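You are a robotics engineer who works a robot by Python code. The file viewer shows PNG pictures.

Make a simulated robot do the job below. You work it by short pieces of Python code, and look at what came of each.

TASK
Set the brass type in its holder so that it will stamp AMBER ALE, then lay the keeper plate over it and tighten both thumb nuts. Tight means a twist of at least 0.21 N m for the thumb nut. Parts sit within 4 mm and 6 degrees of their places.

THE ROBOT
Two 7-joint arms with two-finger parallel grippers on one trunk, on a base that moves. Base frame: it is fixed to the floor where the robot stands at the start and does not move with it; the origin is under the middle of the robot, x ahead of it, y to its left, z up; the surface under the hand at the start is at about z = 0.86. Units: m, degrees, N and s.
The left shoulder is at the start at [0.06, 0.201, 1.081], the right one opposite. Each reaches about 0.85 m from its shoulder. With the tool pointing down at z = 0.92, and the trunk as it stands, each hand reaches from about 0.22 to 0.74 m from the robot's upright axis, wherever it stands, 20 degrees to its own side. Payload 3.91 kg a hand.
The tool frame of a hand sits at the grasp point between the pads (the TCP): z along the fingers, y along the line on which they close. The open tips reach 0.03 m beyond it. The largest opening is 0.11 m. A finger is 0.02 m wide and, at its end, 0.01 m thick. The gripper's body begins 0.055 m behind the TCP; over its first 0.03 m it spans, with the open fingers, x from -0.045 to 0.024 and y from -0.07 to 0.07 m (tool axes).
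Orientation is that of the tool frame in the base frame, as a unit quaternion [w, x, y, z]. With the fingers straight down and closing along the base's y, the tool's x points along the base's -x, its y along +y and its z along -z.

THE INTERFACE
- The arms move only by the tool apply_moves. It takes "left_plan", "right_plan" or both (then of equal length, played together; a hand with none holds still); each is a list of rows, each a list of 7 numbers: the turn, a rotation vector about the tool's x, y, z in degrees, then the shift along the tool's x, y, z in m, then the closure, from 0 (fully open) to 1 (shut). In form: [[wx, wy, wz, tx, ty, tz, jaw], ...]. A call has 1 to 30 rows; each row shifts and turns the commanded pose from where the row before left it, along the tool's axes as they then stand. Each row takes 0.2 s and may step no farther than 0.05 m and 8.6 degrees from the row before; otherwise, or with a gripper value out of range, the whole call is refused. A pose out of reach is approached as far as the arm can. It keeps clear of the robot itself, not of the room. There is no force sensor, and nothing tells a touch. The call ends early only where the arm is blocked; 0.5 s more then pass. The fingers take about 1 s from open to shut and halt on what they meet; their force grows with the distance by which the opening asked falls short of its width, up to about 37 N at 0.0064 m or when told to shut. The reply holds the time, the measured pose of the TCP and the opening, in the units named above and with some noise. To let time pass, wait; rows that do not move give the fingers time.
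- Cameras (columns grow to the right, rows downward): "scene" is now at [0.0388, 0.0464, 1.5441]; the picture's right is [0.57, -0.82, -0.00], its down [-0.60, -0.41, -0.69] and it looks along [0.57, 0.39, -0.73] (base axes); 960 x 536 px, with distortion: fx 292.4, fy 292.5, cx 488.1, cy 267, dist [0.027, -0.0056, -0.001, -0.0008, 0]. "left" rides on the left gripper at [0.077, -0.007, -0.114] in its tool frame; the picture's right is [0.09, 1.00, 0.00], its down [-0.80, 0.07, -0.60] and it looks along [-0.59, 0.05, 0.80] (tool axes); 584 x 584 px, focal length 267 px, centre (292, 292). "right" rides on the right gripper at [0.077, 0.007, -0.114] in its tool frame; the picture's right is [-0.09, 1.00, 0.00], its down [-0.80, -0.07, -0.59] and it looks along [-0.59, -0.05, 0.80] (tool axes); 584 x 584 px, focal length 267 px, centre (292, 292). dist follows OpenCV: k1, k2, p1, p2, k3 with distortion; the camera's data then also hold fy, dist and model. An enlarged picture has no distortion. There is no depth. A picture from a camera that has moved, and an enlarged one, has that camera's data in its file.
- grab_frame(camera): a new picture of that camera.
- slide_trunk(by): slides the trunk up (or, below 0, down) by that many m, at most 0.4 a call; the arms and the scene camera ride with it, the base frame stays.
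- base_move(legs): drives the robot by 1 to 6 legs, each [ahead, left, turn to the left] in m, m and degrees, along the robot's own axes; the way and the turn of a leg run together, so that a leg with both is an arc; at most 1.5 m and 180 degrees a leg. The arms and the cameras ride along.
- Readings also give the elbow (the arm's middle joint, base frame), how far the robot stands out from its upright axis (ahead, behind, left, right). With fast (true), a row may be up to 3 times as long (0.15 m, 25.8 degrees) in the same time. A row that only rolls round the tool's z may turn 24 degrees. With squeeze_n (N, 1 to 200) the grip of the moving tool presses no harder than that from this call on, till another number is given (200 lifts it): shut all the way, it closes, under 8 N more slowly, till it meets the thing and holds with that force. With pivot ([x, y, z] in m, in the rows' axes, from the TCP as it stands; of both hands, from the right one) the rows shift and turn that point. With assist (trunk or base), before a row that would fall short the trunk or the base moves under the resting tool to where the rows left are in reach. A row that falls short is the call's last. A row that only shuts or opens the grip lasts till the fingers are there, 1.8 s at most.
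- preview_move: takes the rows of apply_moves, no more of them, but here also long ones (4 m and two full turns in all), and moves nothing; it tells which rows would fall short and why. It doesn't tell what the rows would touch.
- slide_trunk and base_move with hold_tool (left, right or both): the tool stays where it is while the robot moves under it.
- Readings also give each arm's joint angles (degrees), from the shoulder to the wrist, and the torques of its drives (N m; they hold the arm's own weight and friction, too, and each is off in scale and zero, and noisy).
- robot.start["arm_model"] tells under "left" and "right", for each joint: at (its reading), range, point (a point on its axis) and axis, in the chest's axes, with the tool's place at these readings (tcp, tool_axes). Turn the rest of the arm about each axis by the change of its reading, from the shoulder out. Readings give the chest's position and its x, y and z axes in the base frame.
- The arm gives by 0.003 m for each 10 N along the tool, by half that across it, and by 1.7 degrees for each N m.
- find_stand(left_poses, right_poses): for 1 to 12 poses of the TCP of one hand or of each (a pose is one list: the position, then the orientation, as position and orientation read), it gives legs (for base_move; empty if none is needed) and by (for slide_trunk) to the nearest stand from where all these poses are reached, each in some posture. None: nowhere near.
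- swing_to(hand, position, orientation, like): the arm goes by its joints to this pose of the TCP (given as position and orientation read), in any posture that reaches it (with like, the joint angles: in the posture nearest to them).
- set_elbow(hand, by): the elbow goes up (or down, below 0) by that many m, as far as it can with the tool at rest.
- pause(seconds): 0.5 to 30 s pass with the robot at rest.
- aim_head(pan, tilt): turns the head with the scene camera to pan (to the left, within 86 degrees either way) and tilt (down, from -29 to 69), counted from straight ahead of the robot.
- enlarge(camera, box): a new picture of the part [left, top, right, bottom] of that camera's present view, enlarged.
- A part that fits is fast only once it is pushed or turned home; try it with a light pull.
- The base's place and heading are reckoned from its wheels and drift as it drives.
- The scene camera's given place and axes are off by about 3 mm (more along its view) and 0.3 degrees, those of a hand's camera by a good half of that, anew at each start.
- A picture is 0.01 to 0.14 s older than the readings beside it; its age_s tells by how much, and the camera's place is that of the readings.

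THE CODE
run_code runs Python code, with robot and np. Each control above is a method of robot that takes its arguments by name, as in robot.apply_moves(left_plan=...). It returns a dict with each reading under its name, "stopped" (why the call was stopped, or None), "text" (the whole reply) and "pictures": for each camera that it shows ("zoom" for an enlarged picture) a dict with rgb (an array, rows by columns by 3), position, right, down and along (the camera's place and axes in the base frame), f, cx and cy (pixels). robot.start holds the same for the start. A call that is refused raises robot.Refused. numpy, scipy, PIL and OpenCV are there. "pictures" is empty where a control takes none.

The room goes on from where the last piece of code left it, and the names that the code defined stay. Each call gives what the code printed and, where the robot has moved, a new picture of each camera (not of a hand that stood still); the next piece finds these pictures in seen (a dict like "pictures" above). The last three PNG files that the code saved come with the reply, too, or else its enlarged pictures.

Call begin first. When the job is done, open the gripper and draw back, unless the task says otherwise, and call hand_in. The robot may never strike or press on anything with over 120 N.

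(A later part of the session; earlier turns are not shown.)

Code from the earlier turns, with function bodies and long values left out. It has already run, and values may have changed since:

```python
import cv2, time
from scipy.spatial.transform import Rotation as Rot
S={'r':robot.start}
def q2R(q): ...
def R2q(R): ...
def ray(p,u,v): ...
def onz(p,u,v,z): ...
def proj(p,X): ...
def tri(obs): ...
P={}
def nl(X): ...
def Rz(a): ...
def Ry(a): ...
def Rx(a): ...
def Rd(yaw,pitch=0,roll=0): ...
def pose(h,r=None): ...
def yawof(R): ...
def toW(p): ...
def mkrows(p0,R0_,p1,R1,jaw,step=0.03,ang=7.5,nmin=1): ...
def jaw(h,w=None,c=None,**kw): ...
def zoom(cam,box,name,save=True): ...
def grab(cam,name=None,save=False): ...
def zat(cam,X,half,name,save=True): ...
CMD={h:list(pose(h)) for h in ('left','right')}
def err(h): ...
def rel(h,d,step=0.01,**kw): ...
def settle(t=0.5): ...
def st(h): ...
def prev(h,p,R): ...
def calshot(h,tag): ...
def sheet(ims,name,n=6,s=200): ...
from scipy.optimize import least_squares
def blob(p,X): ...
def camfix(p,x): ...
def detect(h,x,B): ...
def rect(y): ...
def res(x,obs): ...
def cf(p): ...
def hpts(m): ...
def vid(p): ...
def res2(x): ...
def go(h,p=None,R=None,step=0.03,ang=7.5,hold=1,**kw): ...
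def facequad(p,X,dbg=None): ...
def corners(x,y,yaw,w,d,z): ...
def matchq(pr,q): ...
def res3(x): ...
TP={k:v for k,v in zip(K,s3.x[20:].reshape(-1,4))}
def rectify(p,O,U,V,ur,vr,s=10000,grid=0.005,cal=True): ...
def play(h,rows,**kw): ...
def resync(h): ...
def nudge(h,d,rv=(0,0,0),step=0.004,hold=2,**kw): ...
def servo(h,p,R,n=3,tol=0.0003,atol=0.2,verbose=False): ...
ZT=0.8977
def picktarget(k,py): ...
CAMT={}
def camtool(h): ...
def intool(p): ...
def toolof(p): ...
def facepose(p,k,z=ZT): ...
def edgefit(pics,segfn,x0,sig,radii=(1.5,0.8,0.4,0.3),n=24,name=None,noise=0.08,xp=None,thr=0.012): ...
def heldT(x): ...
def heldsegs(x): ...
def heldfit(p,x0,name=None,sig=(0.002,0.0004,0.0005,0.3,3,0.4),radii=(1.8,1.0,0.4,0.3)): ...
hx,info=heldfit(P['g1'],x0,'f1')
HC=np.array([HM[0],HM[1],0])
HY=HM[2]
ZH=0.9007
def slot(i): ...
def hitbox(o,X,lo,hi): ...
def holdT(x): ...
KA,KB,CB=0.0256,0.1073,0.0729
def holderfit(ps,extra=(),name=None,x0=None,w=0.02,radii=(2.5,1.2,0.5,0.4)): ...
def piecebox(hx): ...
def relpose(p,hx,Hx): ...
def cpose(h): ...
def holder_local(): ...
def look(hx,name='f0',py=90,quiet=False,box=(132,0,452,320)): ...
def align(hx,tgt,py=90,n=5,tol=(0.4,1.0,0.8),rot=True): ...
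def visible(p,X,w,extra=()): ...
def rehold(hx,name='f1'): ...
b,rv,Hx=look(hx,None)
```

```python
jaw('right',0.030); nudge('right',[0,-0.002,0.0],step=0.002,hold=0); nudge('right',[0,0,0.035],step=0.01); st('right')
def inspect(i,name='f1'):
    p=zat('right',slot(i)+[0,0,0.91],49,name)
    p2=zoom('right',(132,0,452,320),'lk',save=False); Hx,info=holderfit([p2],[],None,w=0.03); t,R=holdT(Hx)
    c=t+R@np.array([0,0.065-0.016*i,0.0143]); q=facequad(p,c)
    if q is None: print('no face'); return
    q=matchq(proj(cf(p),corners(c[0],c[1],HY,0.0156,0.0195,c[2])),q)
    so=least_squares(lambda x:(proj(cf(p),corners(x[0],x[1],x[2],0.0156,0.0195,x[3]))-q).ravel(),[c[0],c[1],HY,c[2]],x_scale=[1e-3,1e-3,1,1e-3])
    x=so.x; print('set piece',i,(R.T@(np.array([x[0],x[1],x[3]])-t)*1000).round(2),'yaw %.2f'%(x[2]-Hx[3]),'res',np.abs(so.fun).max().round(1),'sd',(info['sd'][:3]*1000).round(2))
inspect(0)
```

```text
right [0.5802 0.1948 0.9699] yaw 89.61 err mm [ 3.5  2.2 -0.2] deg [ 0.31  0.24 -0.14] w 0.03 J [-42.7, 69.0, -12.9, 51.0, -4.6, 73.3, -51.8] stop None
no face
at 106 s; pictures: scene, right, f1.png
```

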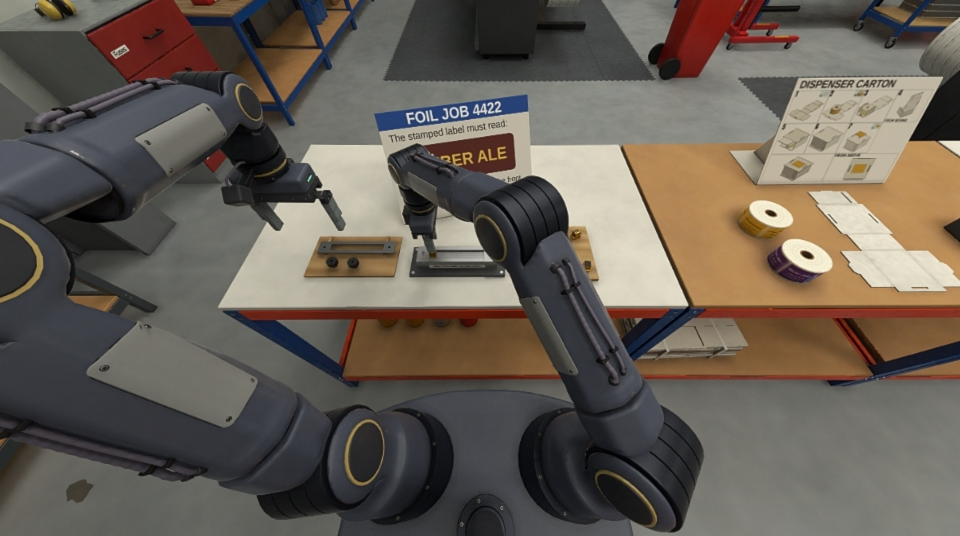

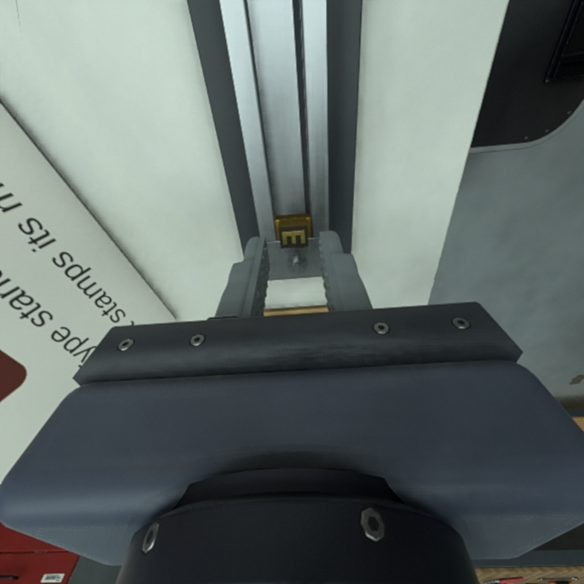

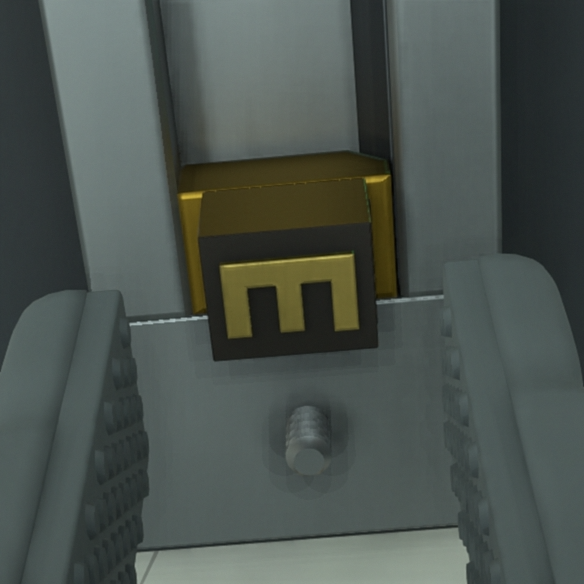

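```python
def inspect(i,name='f1',l0=None):
    p=zat('right',slot(i)+[0,0,0.91],49,'ins',save=False)
    p2=zoom('right',(132,0,452,320),'lk',save=False); Hx,info=holderfit([p2],[],None,w=0.03); t,R=holdT(Hx)
    sg=np.sign((cf(p)['position']-slot(i))[1])
    def segs(x):
        Rp=R@Rz(x[3])@Rx(x[4]); f=lambda *v:t+R@np.array(x[:3])+Rp@np.array(v)
        return [(f(-.008,sg*.0079,-.0002),f(.008,sg*.0079,-.0002),None),(f(-.00975,-.006,0),f(-.00975,.006,0),None),(f(.00975,-.006,0),f(.00975,.006,0),None),(f(-.007,sg*.0079,-.024),f(.01,sg*.0079,-.024),None),(f(-.008,sg*.0079,-.014),f(.008,sg*.0079,-.014),None)]
    x,inf=edgefit([cf(p)],segs,[0,0.0649-0.016*i if l0 is None else l0,0.0143,0,0],[0.001,0.003,0.0003,1,0.5],radii=(2.2,1.0,0.4,0.3),name=name,thr=0.005)
    print('set piece',i,(x*[1000,1000,1000,1,1]).round(2),inf['n'],round(inf['mad'],2),'holder sd',(info['sd'][:3]*1000).round(2)); return x
inspect(0,'f0')
GOFF=-0.0042
def pickrel(k,py,name=None):
    p=zat('right',[*TP[k][:2],0.897],49,name or 'pk',save=bool(name)); fp=facepose(p,k)
    if fp is None or fp[1]>8: raise RuntimeError('face not found %s'%(fp,))
    TP[k][:3]=fp[0]; c,yaw=picktarget(k,py); tp,tR=toolof(p)
    d=c+[0,0,0.9185]-tp+tR[:,1]*0.0003; dy=(yaw-yawof(tR)+180)%360-180
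    rv=np.degrees(Rot.from_matrix(Rd(yaw)@tR.T).as_rotvec())
    print('pick',k,'d',(d*1000).round(2),'rot',rv.round(2),'res %.1f'%fp[1]); return d,rv
def pick(k,py):
    c,yaw=picktarget(k,py); jaw('right',0.029)
    go('right',[*CMD['right'][0][:2],0.985],None,hold=0)
    go('right',c+[0,0,0.985],Rd(yaw),step=0.035,hold=0); go('right',c+[0,0,0.942],Rd(yaw),step=0.015,hold=2)
    d,rv=pickrel(k,py); nudge('right',d+[0,0,0.012],rv,step=0.006)
    d,rv=pickrel(k,py); 
    if np.abs(d[:2]).max()>0.002: nudge('right',[d[0],d[1],0]); d,rv=pickrel(k,py)
    nudge('right',d,step=0.005)
    for i in range(3):
        try: d,rv=pickrel(k,py)
        except RuntimeError as e: print(e); break
        if np.abs(d).max()<0.0008: break
        nudge('right',d*0.9)
    jaw('right',c=1,squeeze_n=25); settle(0.5); z=cpose('right')[0][2]; st('right')
    if not 0.018<S['r']['right_gripper_width']<0.0205: raise RuntimeError('bad grip')
    nudge('right',[0,0,0.045],step=0.012)
    p=zoom('right',(244,205,342,303),'hd',save=False)
    s_=1 if py>0 else -1
    hx,info=heldfit(p,[s_*GOFF,-0.0003,z-ZT+0.0004,0,0,0],'f1'); print('held',(hx*[1000,1000,1000,1,1,1]).round(2),info['n'],round(info['mad'],2))
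    return hx
hx=pick('L',90)
```

```text
set piece 0 [ 0.41 63.91 14.42 -0.05 -0.05] 105 0.01 holder sd [0.02 0.19 0.14]
pick L d [ -0.97  -0.44 -23.  ] rot [ 0.23 -0.25  0.02] res 1.5
pick L d [ -0.51   0.79 -11.95] rot [-0.3   0.31 -0.11] res 1.4
pick L d [-0.11 -0.13  0.94] rot [-0.17  0.28 -0.05] res 2.8
pick L d [-0.06  0.32  0.66] rot [-0.16  0.27 -0.38] res 3.0
right [ 0.5858 -0.092   0.9193] yaw 23.87 err mm [ 0.7  1.4 -0.6] deg [-0.12  0.26 -0.35] w 0.0195 J [-26.6, 50.7, -29.5, 84.7, 3.3, 50.8, -20.3] stop None
held [-5.06 -0.26 22.32  0.03 -0.1  -0.04] 122 0.03
at 118 s; pictures: scene, right, f0.png, f1.png
```

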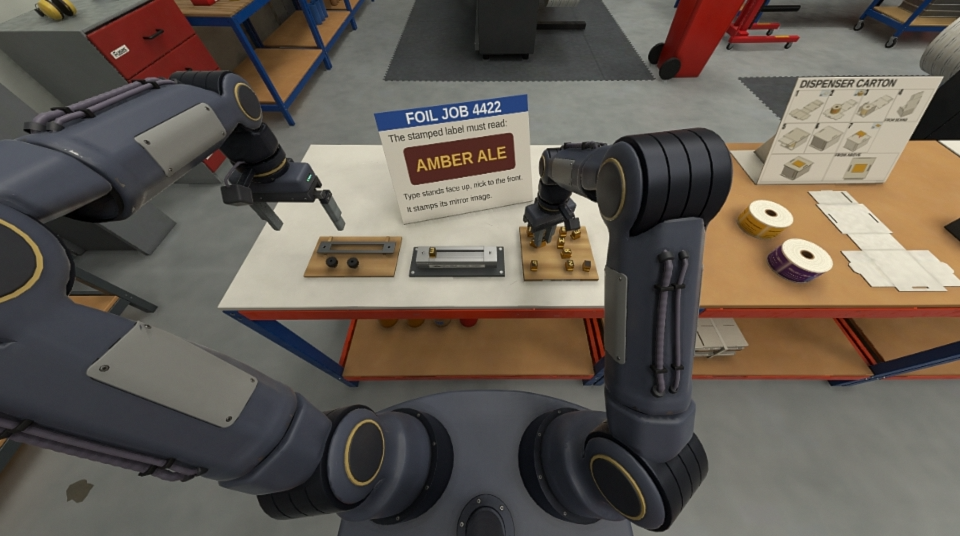

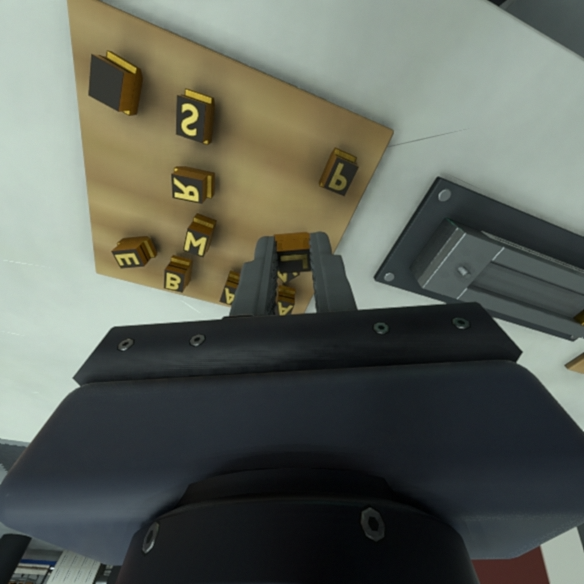

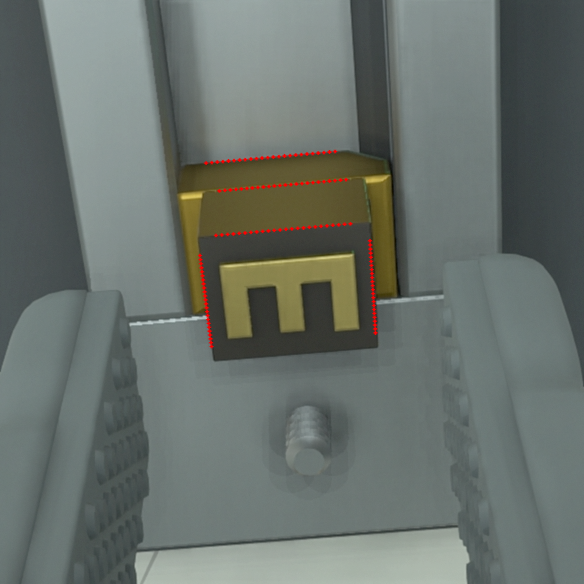

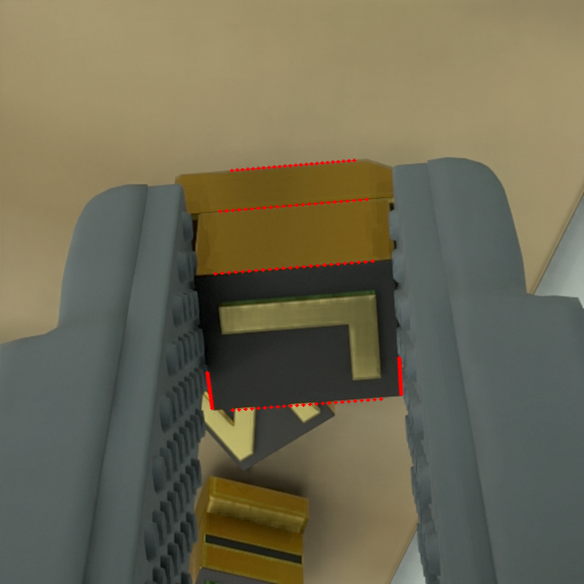

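```python
def insert(i,hx,py=90,gap=5.0):
    lf=64.9-16*i; li=lf-gap
    go('right',[*CMD['right'][0][:2],0.985],None,hold=0)
    R=Rd(py+HY); c=HC+Rz(HY)@np.array([0,li/1000,0])-R@np.array([hx[0],hx[1],0])
    go('right',[c[0],c[1],0.988],R,step=0.035,hold=0)
    go('right',[c[0],c[1],ZH+hx[2]+0.024+0.019],R,step=0.012,hold=2)
    b,rv,Hx=look(hx,py=py)
    nudge('right',Rz(HY)@(np.array([-0.0007,li/1000,0.004])-b),-rv,step=0.005)
    b,rv=align(hx,(-0.7,li,2.5),py=py,tol=(0.5,1.3,1.2))
    if abs(b[0]*1000+0.7)>0.9 or abs(b[1]*1000-li)>2: raise RuntimeError('not aligned')
    for dz in (-0.005,-0.003,-0.003):
        z0=b[2]; nudge('right',[0,0,dz],step=0.002); b,rv,Hx=look(hx,py=py)
        if z0-b[2]<-dz-0.0022 and b[2]>-0.007: raise RuntimeError('seems blocked')
    return b
def slide(i,hx,b,py=90,over=1.5):
    lf=64.9-16*i
    nudge('right',[0,(lf+over)/1000-b[1],min(0,-0.0092-b[2])],step=0.0015); b,rv,Hx=look(hx,py=py); rehold(hx,'f0'); return b
def release(i,l0=None):
    jaw('right',0.030); nudge('right',[0,-0.002,0.0],step=0.002,hold=0); nudge('right',[0,0,0.035],step=0.01); return inspect(i,l0=l0)
b=insert(1,hx); b=slide(1,hx,b)
```

```text
holder [-0.   0.3 -1.1] n 143 mad 0.02 sd [0.03 0.26 0.15] | foot mm [ 3.12 45.2  18.56] rot [ 0.05  0.1  -0.21]
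holder [-0.1  0.  -0. ] n 104 mad 0.02 sd [0.03 2.   0.14] | foot mm [-2.37 42.63  3.95] rot [-0.01 -0.05 -0.23]
holder [-0.7  0.  -0.2] n 101 mad 0.03 sd [0.03 2.   0.15] | foot mm [-0.27 43.5   1.84] rot [ 0.04 -0.07 -0.22]
holder [-1.   0.  -0.5] n 96 mad 0.02 sd [0.03 2.   0.15] | foot mm [-0.21 45.19 -2.81] rot [ 0.03  0.01 -0.21]
holder [-0.7  0.  -1.8] n 99 mad 0.03 sd [0.03 2.   0.14] | foot mm [-0.12 44.13 -6.27] rot [ 0.06 -0.06 -0.21]
holder [ 0.   0.  -0.2] n 97 mad 0.02 sd [0.03 2.   0.14] | foot mm [-0.36 43.74 -8.87] rot [-0.04  0.   -0.2 ]
holder [-0.8  0.  -1.1] n 96 mad 0.02 sd [0.03 2.   0.14] | foot mm [-0.27 47.82 -9.15] rot [-0.29  0.08 -0.24]
held [-5.04 -0.26 22.23  0.02  0.03 -0.01] 118 0.03
at 128 s; pictures: scene, right, f0.png
```

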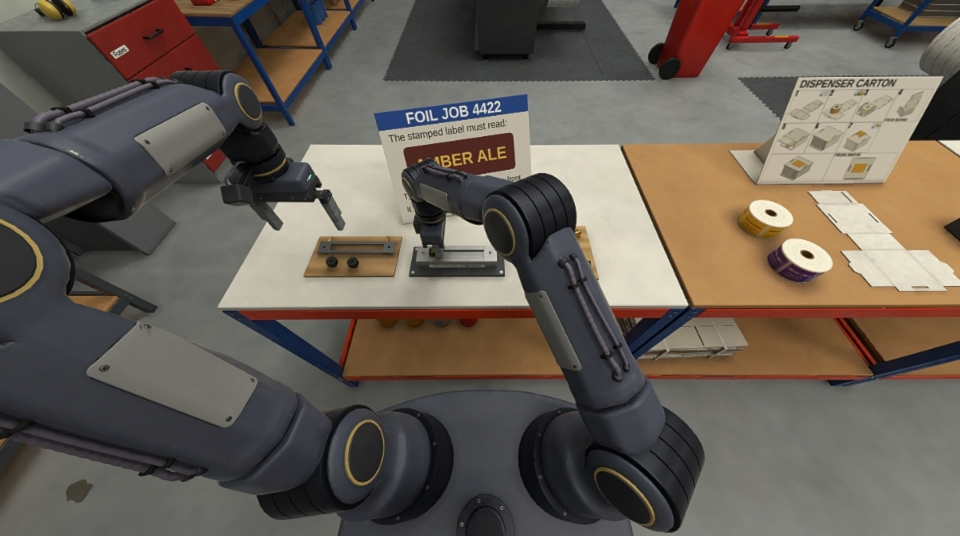

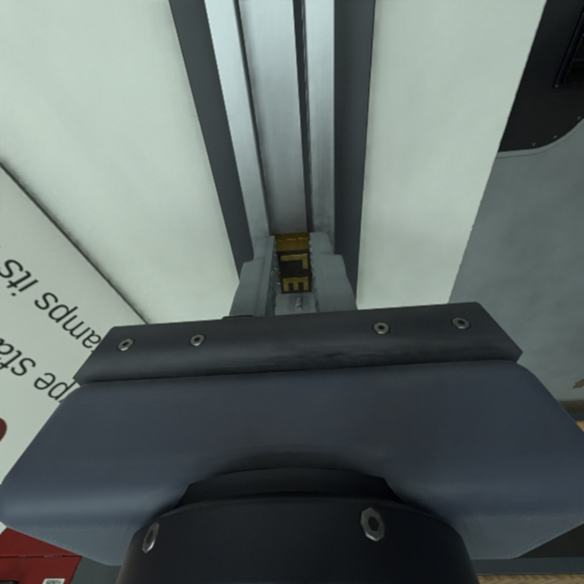

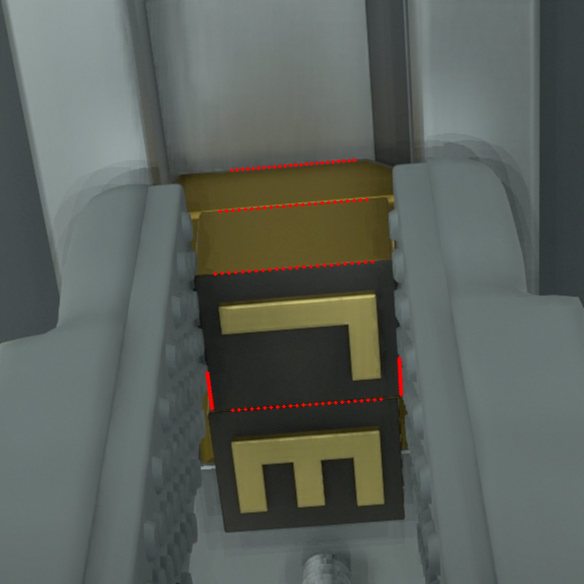

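```python
x=release(1); import shutil; shutil.copy('f1.png','prev.png')
hx=pick('A2',90)
b=insert(2,hx); b=slide(2,hx,b,over=1.0)
```

```text
set piece 1 [ 1.79 48.73 14.35 -0.11 -0.09] 107 0.01 holder sd [0.02 0.23 0.14]
Traceback (most recent call last):
  File "code37", line 3, in <module>
    hx=pick('A2',90)
  File "code35", line 24, in pick
    d,rv=pickrel(k,py); nudge('right',d+[0,0,0.012],rv,step=0.006)
         ~~~~~~~^^^^^^
  File "code35", line 15, in pickrel
    if fp is None or fp[1]>8: raise RuntimeError('face not found %s'%(fp,))
                              ^^^^^^^^^^^^^^^^^^^^^^^^^^^^^^^^^^^^^^^^^^^^^
RuntimeError: face not found (array([ 0.6661, -0.0792,  6.1664]), np.float64(32.13584802251569))
at 137 s; pictures: scene, right, f1.png, prev.png
```

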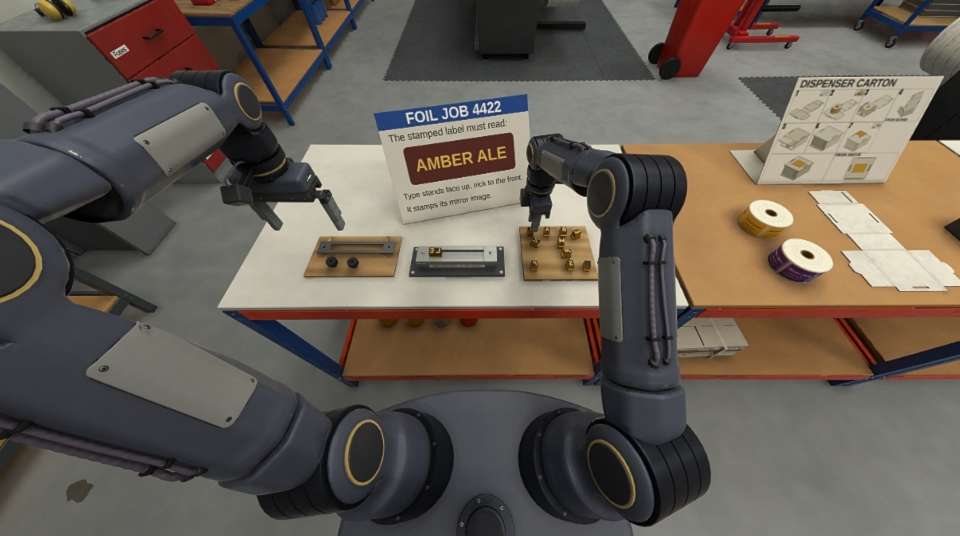

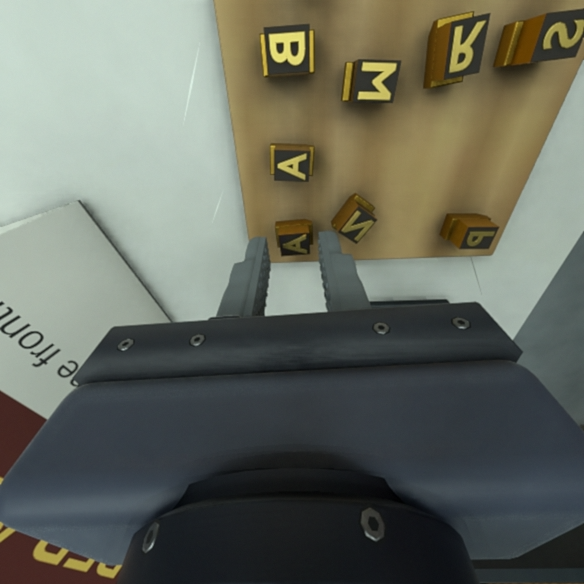

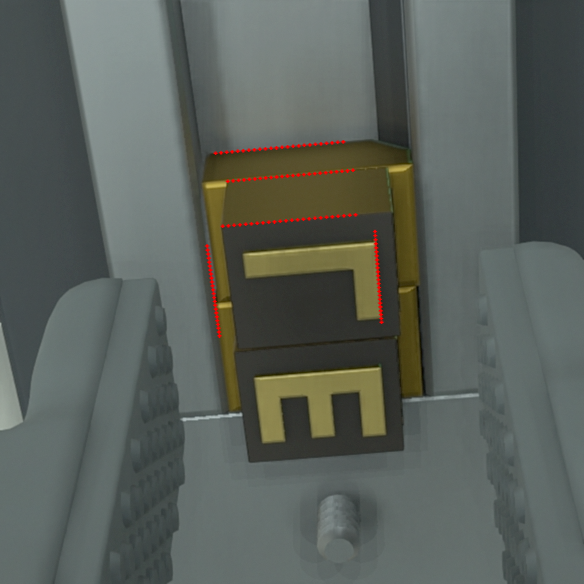

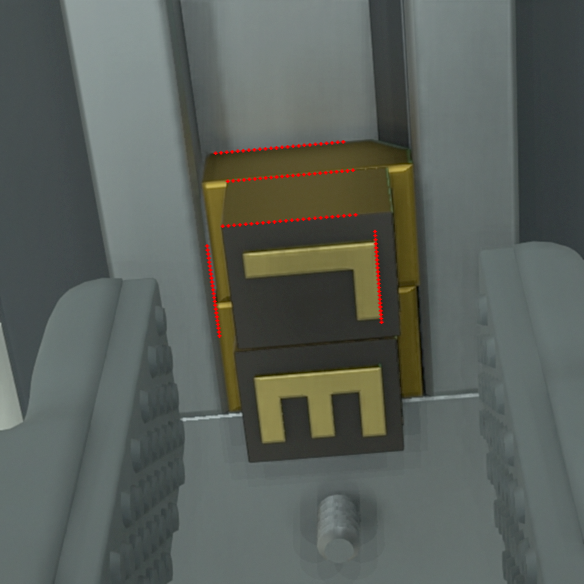

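```python
def facequad2(p,C):
    im=cv2.GaussianBlur(p['rgb'],(0,0),0.8).astype(np.float32)
    pr=proj(cf(p),C); roi=np.zeros(im.shape[:2],np.uint8); cv2.fillConvexPoly(roi,pr.round().astype(np.int32),1)
    m=((im[...,2]>0.68*im[...,0])&(im.mean(2)<80)&(im.mean(2)>15)&(im[...,1]<1.15*im[...,0]+3)).astype(np.uint8)
    m=cv2.morphologyEx(m,cv2.MORPH_OPEN,np.ones((3,3)))
    n,lab,stt,cen=cv2.connectedComponentsWithStats(m); mm=np.zeros_like(m)
    for i in range(1,n):
        if stt[i,4]>150 and roi[lab==i].mean()>0.35: mm[lab==i]=1
    if mm.sum()<1500: return None
    pts=np.vstack([c[:,0] for c in cv2.findContours(mm,cv2.RETR_EXTERNAL,cv2.CHAIN_APPROX_NONE)[0]])
    hull=cv2.convexHull(pts)
    for eps in np.linspace(3,25,23):
        q=cv2.approxPolyDP(hull,eps,True)
        if len(q)==4: break
    else: return None
    q=q[:,0].astype(float)+0.5; c=q.mean(0); return q+(q-c)/np.linalg.norm(q-c,axis=1)[:,None]*1.5
def facepose(p,k,z=ZT):
    x,y,a,w=TP[k]; C=corners(x,y,a,0.0156,0.0195,z); q=facequad2(p,C)
    if q is None: return None
    q=matchq(proj(cf(p),C),q)
    s=least_squares(lambda t:(proj(cf(p),corners(*t,0.0156,0.0195,z))-q).ravel(),[x,y,a],x_scale=[1e-3,1e-3,1])
    return s.x,np.abs(s.fun).max()
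print(facepose(P['pk'],'A2'),TP['A2'])
def pick(k,py,w=0.028):
    c,yaw=picktarget(k,py); jaw('right',w)
    if np.linalg.norm(CMD['right'][0][:2]-c[:2])>0.008:
        go('right',[*CMD['right'][0][:2],0.985],None,hold=0)
        go('right',c+[0,0,0.985],Rd(yaw),step=0.035,hold=0); go('right',c+[0,0,0.942],Rd(yaw),step=0.015,hold=2)
    d,rv=pickrel(k,py); nudge('right',d+[0,0,0.012],rv,step=0.006)
    d,rv=pickrel(k,py); 
    if np.abs(d[:2]).max()>0.0018: nudge('right',[d[0],d[1],0]); d,rv=pickrel(k,py)
    nudge('right',d,step=0.005)
    for i in range(3):
        try: d,rv=pickrel(k,py)
        except RuntimeError as e: print(e); break
        if np.abs(d).max()<0.0009: break
        nudge('right',d*0.9)
    jaw('right',c=1,squeeze_n=25); settle(0.5); z=cpose('right')[0][2]; st('right')
    if not 0.018<S['r']['right_gripper_width']<0.0205: raise RuntimeError('bad grip')
    nudge('right',[0,0,0.045],step=0.012)
    p=zoom('right',(244,205,342,303),'hd',save=False)
    s_=1 if py>0 else -1
    hx,info=heldfit(p,[s_*GOFF,-0.0003,z-ZT+0.0004,0,0,0],'f2'); print('held',(hx*[1000,1000,1000,1,1,1]).round(2),info['n'],round(info['mad'],2))
    if info['mad']>0.12 or abs(hx[4])>3 or s_*hx[0]>-0.002: raise RuntimeError('check the held piece')
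    return hx
hx=pick('A2',90)
b=insert(2,hx); b=slide(2,hx,b,over=1.0)
```

```text
(array([ 0.6661, -0.0778,  0.5422]), np.float64(13.747964616112995)) [ 0.6655 -0.0766  2.6688  0.0155]
Traceback (most recent call last):
  File "code38", line 47, in <module>
    hx=pick('A2',90)
  File "code38", line 30, in pick
    d,rv=pickrel(k,py); nudge('right',d+[0,0,0.012],rv,step=0.006)
         ~~~~~~~^^^^^^
  File "code35", line 15, in pickrel
    if fp is None or fp[1]>8: raise RuntimeError('face not found %s'%(fp,))
                              ^^^^^^^^^^^^^^^^^^^^^^^^^^^^^^^^^^^^^^^^^^^^^
RuntimeError: face not found (array([ 0.6667, -0.0776,  0.3156]), np.float64(14.01031843460811))
at 138 s; pictures: scene, 468_zoom.png
```

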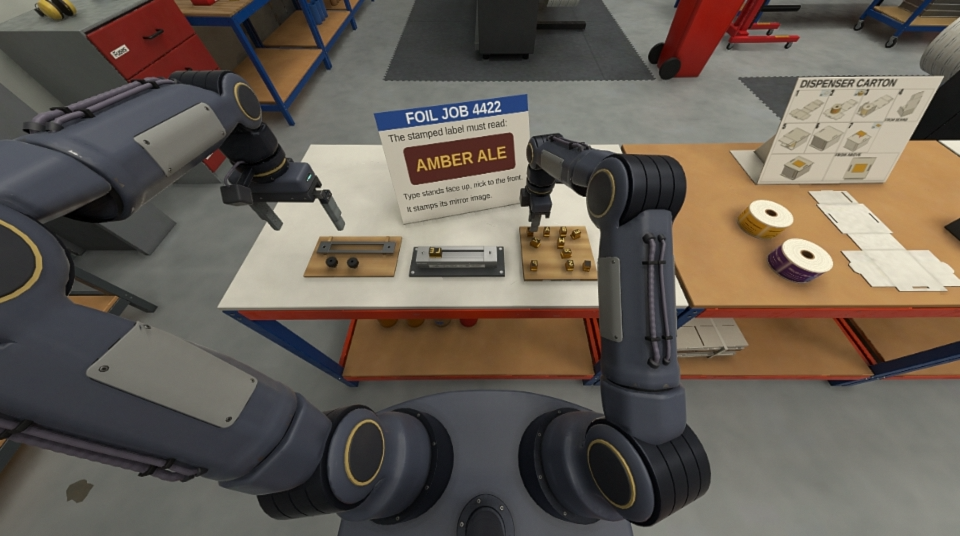

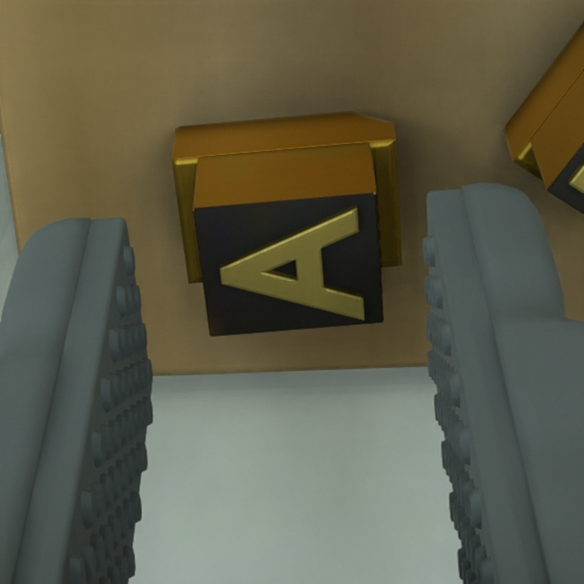

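```python
def facepose(p,k,z=ZT,name=None):
    x,y,a,w=TP[k]
    def segs(t):
        R=Rz(t[2]); c=np.array([t[0],t[1],z]); f=lambda u,v:c+R@np.array([u,v,0])
        return [(f(-.008,s_*.0078),f(.008,s_*.0078),R@np.array([0,s_,0])) for s_ in (-1,1)]+[(f(s_*.00975,-.0065),f(s_*.00975,.0065),R@np.array([s_,0,0])) for s_ in (-1,1)]
    # coarse search on the dark face, then edges
    q=cf(p); G=p['rgb'].astype(np.float32); dark=cv2.GaussianBlur(((G[...,0]-G[...,2]<14)&(G.mean(2)<75)).astype(np.float32),(0,0),1.5)
    rim=lambda e:np.array([(u,v,0) for u in np.linspace(-.00975-e,.00975+e,14) for v in (-.0078-e,.0078+e)]+[(u,v,0) for v in np.linspace(-.0078-e,.0078+e,12) for u in (-.00975-e,.00975+e)])@Rz(a).T
    ri,ro=rim(-0.0004),rim(0.0005); best=None
    for dx in np.arange(-4,4.1,0.33)/1000:
        for dy in np.arange(-4,4.1,0.33)/1000:
            c=np.array([x+dx,y+dy,z]); sc=0
            for rr,sg in ((ri,1),(ro,-1)):
                uv=np.clip(proj(q,c+rr),0,583).astype(int); sc+=sg*dark[uv[:,1],uv[:,0]].mean()
            if best is None or sc>best[0]: best=(sc,c)
    t,info=edgefit([q],segs,[best[1][0],best[1][1],a],[0.002,0.002,2],radii=(0.6,0.4,0.3),name=name,thr=0.004)
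    bad=best[0]<0.45 or info['n']<60
    return t,(99 if bad else info['mad']*40)
print(facepose(P['pk'],'A2',name='f0'),TP['A2'])
```

```text
(array([ 0.6669, -0.0771,  2.9354]), 1.3515305944019593) [ 0.6655 -0.0766  2.6688  0.0155]
at 138 s; pictures: f0.png
```

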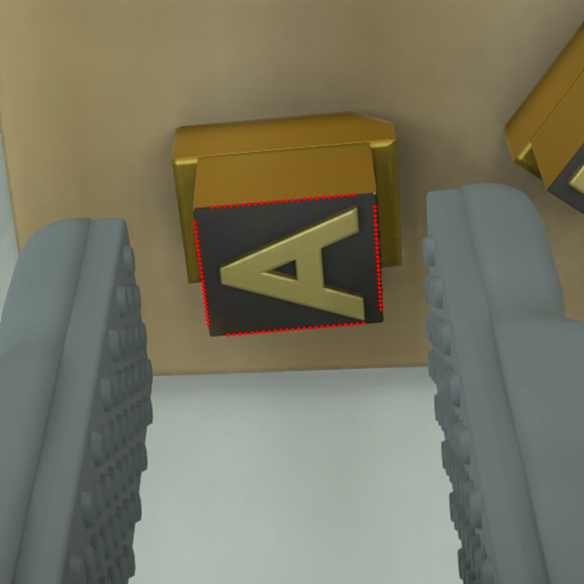

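```python
hx=pick('A2',90)
b=insert(2,hx); b=slide(2,hx,b,over=1.0)
```

```text
pick A2 d [ -0.63  -0.38 -22.34] rot [ 0.2  -0.29  0.21] res 1.9
pick A2 d [  0.73  -0.39 -10.43] rot [-0.36  0.2   0.09] res 0.7
pick A2 d [ 0.61  2.15 -0.7 ] rot [-0.41  0.36  0.23] res 0.7
pick A2 d [ 0.43 -0.37 -0.36] rot [-0.31  0.31  0.22] res 1.0
right [ 0.6665 -0.0812  0.92  ] yaw 92.64 err mm [ 0.1 -1.5 -0.6] deg [-0.04  0.27 -0.24] w 0.0191 J [-14.7, 59.8, -13.5, 60.5, -9.1, 63.2, -81.5] stop None
held [-3.88 -0.26 22.13  0.01  0.05 -0.04] 131 0.04
holder [-0.3  0.  -0.1] n 101 mad 0.02 sd [0.04 2.   0.17] | foot mm [ 1.68 29.91 17.47] rot [-0.15  0.2   0.02]
holder [ 0.1 -0.   1. ] n 97 mad 0.03 sd [0.04 2.   0.17] | foot mm [ 0.36 25.61  4.7 ] rot [-0.13  0.06  0.03]
holder [-0.8  0.  -0.7] n 100 mad 0.02 sd [0.04 2.   0.17] | foot mm [-1.61 26.75  1.44] rot [-0.27  0.05  0.03]
holder [-0.7  0.  -0. ] n 97 mad 0.02 sd [0.04 2.   0.16] | foot mm [-0.58 29.92  2.67] rot [-0.12  0.12  0.05]
holder [-1.4  0.  -0. ] n 95 mad 0.02 sd [0.04 2.   0.17] | foot mm [-1.52 26.5   2.65] rot [-0.11  0.07  0.03]
holder [-0.1 -0.   0.4] n 98 mad 0.02 sd [0.04 2.   0.16] | foot mm [-1.45 27.39  2.39] rot [-0.14  0.06  0.03]
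holder [-0.9  0.   0. ] n 90 mad 0.02 sd [0.04 2.   0.17] | foot mm [-0.45 28.    2.27] rot [-0.12  0.2   0.04]
holder [-0.2  0.  -0.3] n 89 mad 0.02 sd [0.04 2.   0.17] | foot mm [-0.57 29.69 -2.48] rot [-0.16  0.11  0.05]
holder [-0.6  0.   0.1] n 92 mad 0.02 sd [0.04 2.   0.17] | foot mm [ 0.24 28.7  -4.98] rot [-0.22  0.03  0.03]
holder [-0.3  0.  -0.2] n 91 mad 0.02 sd [0.04 2.   0.17] | foot mm [ 0.23 26.68 -7.93] rot [-0.31  0.14  0.04]
holder [-0.6  0.  -0.1] n 85 mad 0.02 sd [0.04 2.   0.16] | foot mm [-0.31 31.94 -8.8 ] rot [-0.39 -0.07 -0.14]
held [-3.97 -0.26 22.21  0.01  0.07 -0.01] 120 0.04
at 158 s; pictures: scene, right, f2.png, f0.png
```

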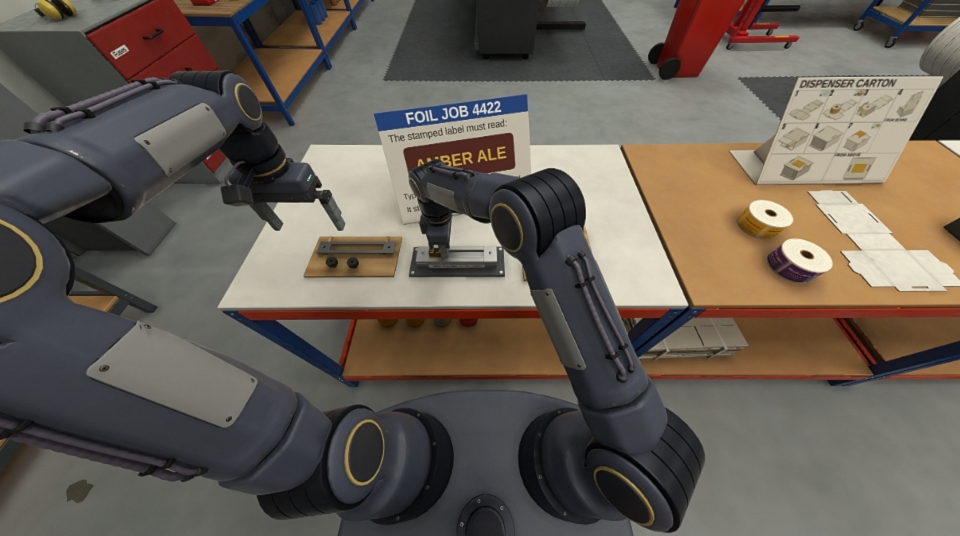

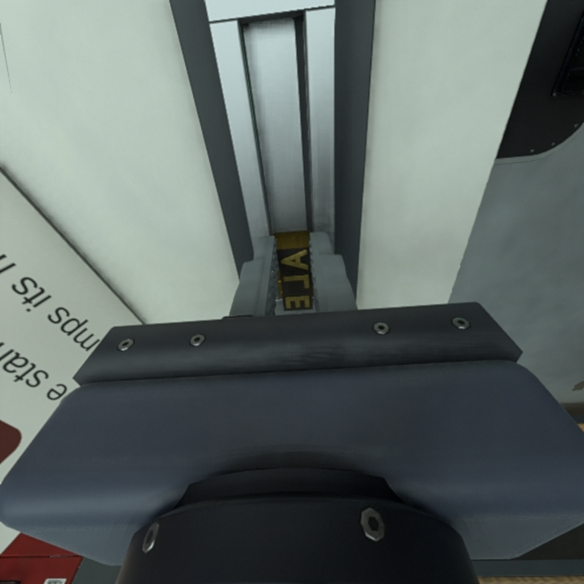

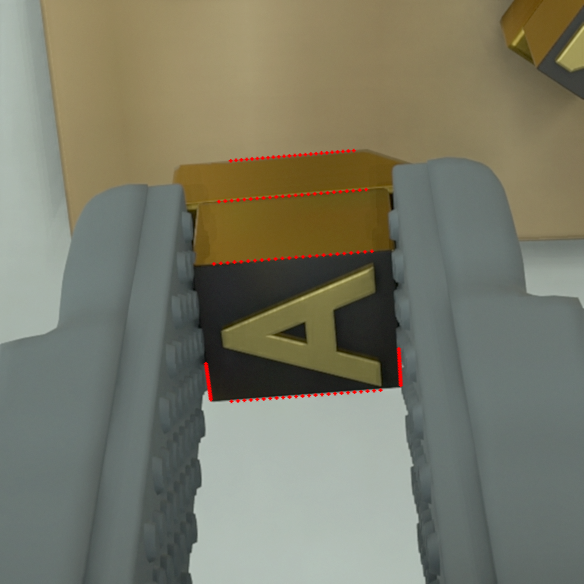

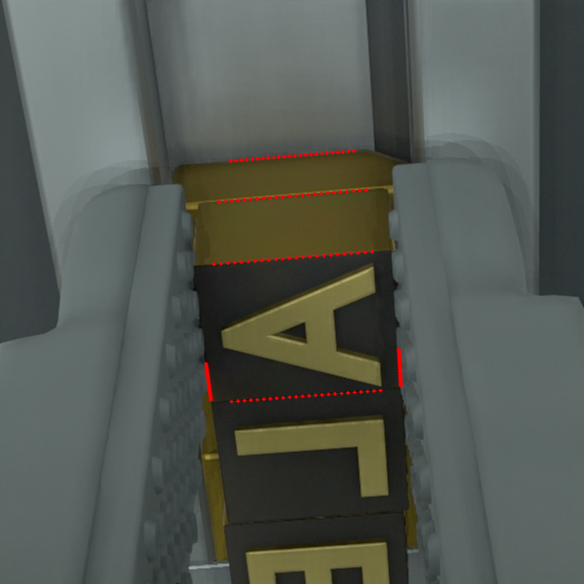

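```python
_hl=holder_local
def holder_local():
    L=_hl(); xs=np.linspace(-0.009,0.009,4)
    for x0,x1 in zip(xs[:-1],xs[1:]): L.append(((x0,-CB-0.0003,0),(x1,-CB-0.0003,0),(0,-1,0)))
    return L
x=release(2)
hx=pick('sp',90)
b=insert(3,hx); b=slide(3,hx,b,over=1.0)
```

```text
set piece 2 [-0.5  32.85 14.43 -0.07 -0.05] 112 0.02 holder sd [0.03 0.04 0.1 ]
pick sp d [  0.79   0.89 -20.35] rot [ 0.11 -0.09  0.01] res 0.8
pick sp d [ -1.17  -0.05 -12.56] rot [ 0.1  -0.1   0.05] res 1.0
pick sp d [0.05 0.11 1.02] rot [ 0.09 -0.09 -0.25] res 1.7
pick sp d [ 0.03 -1.56  0.2 ] rot [ 0.18  0.03 -0.48] res 2.4
pick sp d [-0.46  0.9  -2.49] rot [ 0.09 -0.06 -0.16] res 2.0
right [ 0.5451 -0.2202  0.9175] yaw 80.42 err mm [ 1.8 -0.3 -2.5] deg [-0.4  -0.1  -0.12] w 0.0193 J [-8.0, 38.4, -21.1, 94.5, -9.8, 46.1, -83.0] stop None
held [-5.6  -0.3  20.63  0.06 -0.78 -0.35] 132 0.03
holder [-0.9 -0.1  0.2] n 126 mad 0.02 sd [0.05 0.03 0.19] | foot mm [ 1.4  10.17 16.38] rot [0.7  0.05 0.16]
holder [-0.2  0.  -0.9] n 121 mad 0.03 sd [0.05 0.03 0.19] | foot mm [-1.29 11.02  3.2 ] rot [0.09 0.12 0.13]
holder [-1.1 -0.1 -1.5] n 116 mad 0.03 sd [0.05 0.03 0.18] | foot mm [-0.17 12.32  2.44] rot [0.14 0.12 0.15]
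holder [-1.4 -0.5  0.2] n 128 mad 0.03 sd [0.05 0.03 0.18] | foot mm [-1.13 12.27  2.35] rot [0.2  0.12 0.11]
holder [-0.1 -0.4 -0.5] n 117 mad 0.03 sd [0.05 0.03 0.19] | foot mm [-0.96 12.3  -2.1 ] rot [0.13 0.12 0.13]
holder [-0.7  0.6 -0.5] n 102 mad 0.02 sd [0.06 0.03 0.2 ] | foot mm [-0.83 12.34 -4.41] rot [0.16 0.08 0.12]
holder [-0.2  1.1 -1.4] n 119 mad 0.04 sd [0.06 0.03 0.19] | foot mm [-0.4  12.22 -7.55] rot [0.13 0.07 0.13]
holder [-0.7  0.2  0. ] n 113 mad 0.02 sd [0.05 0.03 0.17] | foot mm [-0.38 17.02 -9.06] rot [0.09 0.11 0.1 ]
held [-5.52 -0.34 20.92  0.12 -1.   -0.46] 113 0.02
at 186 s; pictures: scene, right, f1.png, f2.png, f0.png
```

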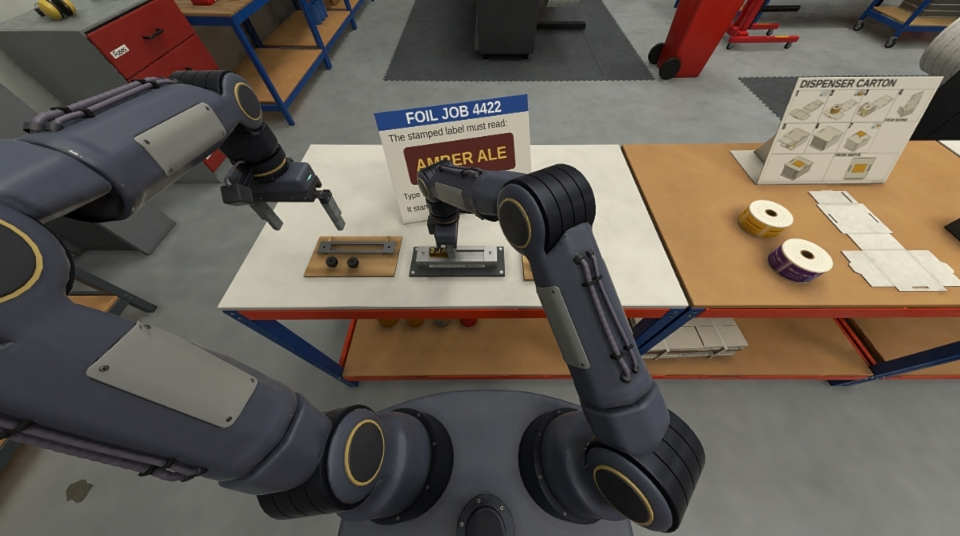

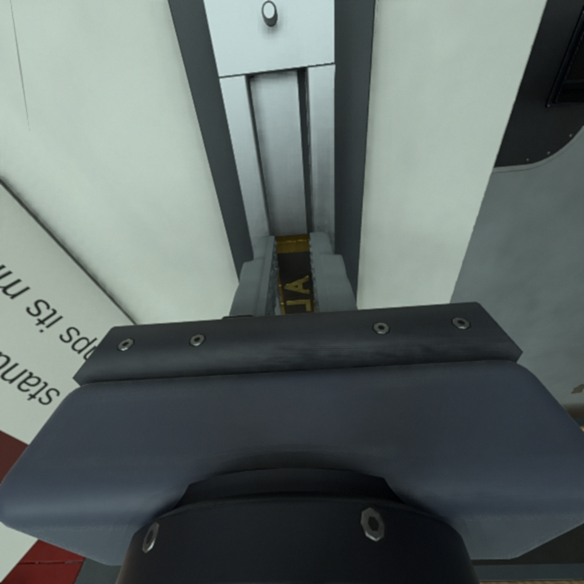

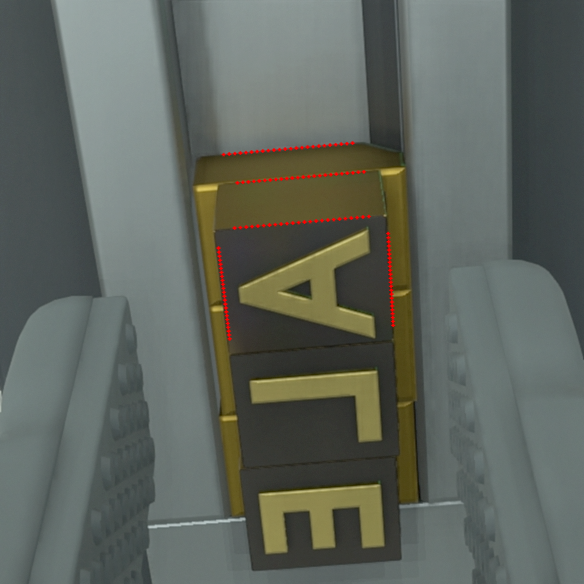

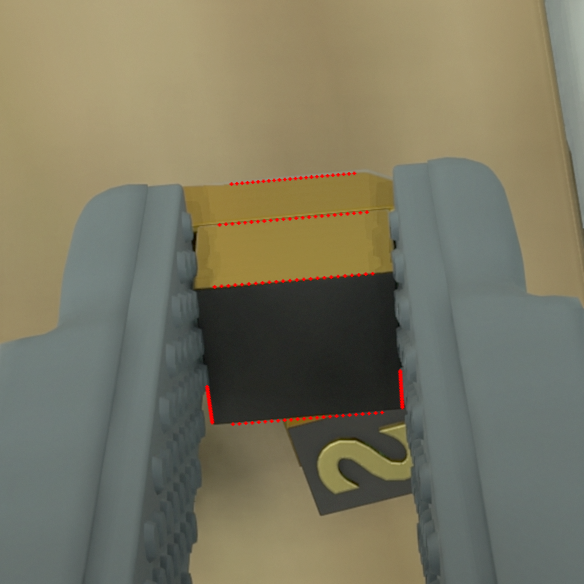

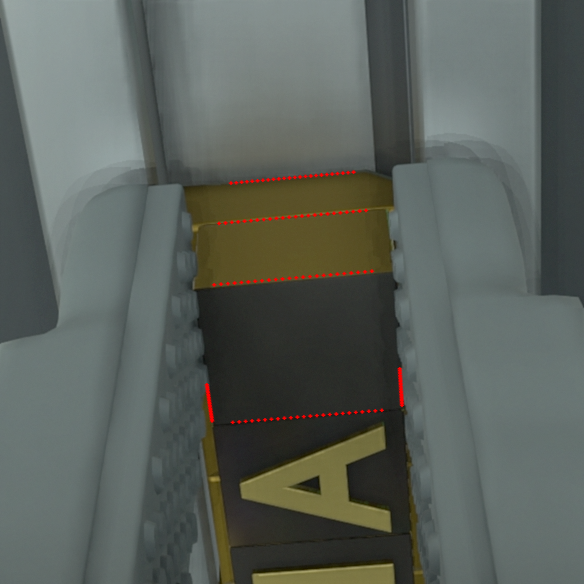

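```python
x=release(3)
hx=pick('R',-90)
b=insert(4,hx,py=-90,gap=6); b=slide(4,hx,b,py=-90,over=0.8)
```

```text
set piece 3 [-0.16 16.79 14.41  0.01  0.08] 104 0.02 holder sd [0.04 0.03 0.19]
pick R d [ -0.63   2.15 -21.09] rot [ 0.    0.13 -0.36] res 1.6
pick R d [  0.34  -0.81 -12.54] rot [-0.12  0.08  0.07] res 1.8
pick R d [ 0.05  0.14 -0.02] rot [-0.11  0.07 -0.06] res 2.4
right [ 0.5909 -0.1667  0.9183] yaw 6.76 err mm [ 0.6  0.5 -2.1] deg [-0.1   0.11 -0.15] w 0.0194 J [-21.2, 49.4, -34.8, 83.9, 7.2, 51.7, -14.7] stop None
held [ 3.53 -0.41 21.48 -0.01 -0.2  -0.01] 125 0.03
holder [ 0.8 -0.   0.5] n 124 mad 0.02 sd [0.04 0.25 0.18] | foot mm [ 2.5  -6.18 15.27] rot [-0.45 -0.11 -0.43]
holder [ 0.8 -0.2 -0.3] n 126 mad 0.02 sd [0.04 0.26 0.17] | foot mm [-1.11 -4.58  3.95] rot [-0.01  0.02  0.07]
holder [-0.4 -1.   1.3] n 123 mad 0.02 sd [0.04 0.26 0.17] | foot mm [-0.09 -5.61  3.01] rot [-0.02  0.03  0.06]
holder [ 0.   0.2 -0.1] n 123 mad 0.02 sd [0.04 0.26 0.17] | foot mm [-1.15 -5.69  2.98] rot [0.04 0.04 0.04]
holder [ 0.7  0.  -1.2] n 99 mad 0.03 sd [0.04 2.   0.17] | foot mm [-1.19 -7.45 -2.9 ] rot [0.01 0.13 0.07]
holder [ 0.4 -0.   0.4] n 99 mad 0.01 sd [0.04 2.   0.16] | foot mm [-1.49 -6.67 -4.51] rot [ 0.   -0.12  0.01]
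holder [-0.3  0.  -0.4] n 96 mad 0.02 sd [0.05 2.   0.16] | foot mm [-0.52 -5.67 -7.94] rot [ 0.01 -0.02  0.01]
holder [-0.8  0.  -0.9] n 96 mad 0.03 sd [0.05 2.   0.18] | foot mm [-0.55  0.15 -9.41] rot [-0.06 -0.13  0.01]
held [ 3.39 -0.42 21.62  0.03  1.3  -0.09] 84 0.02
at 212 s; pictures: scene, right, f1.png, f2.png, f0.png
```

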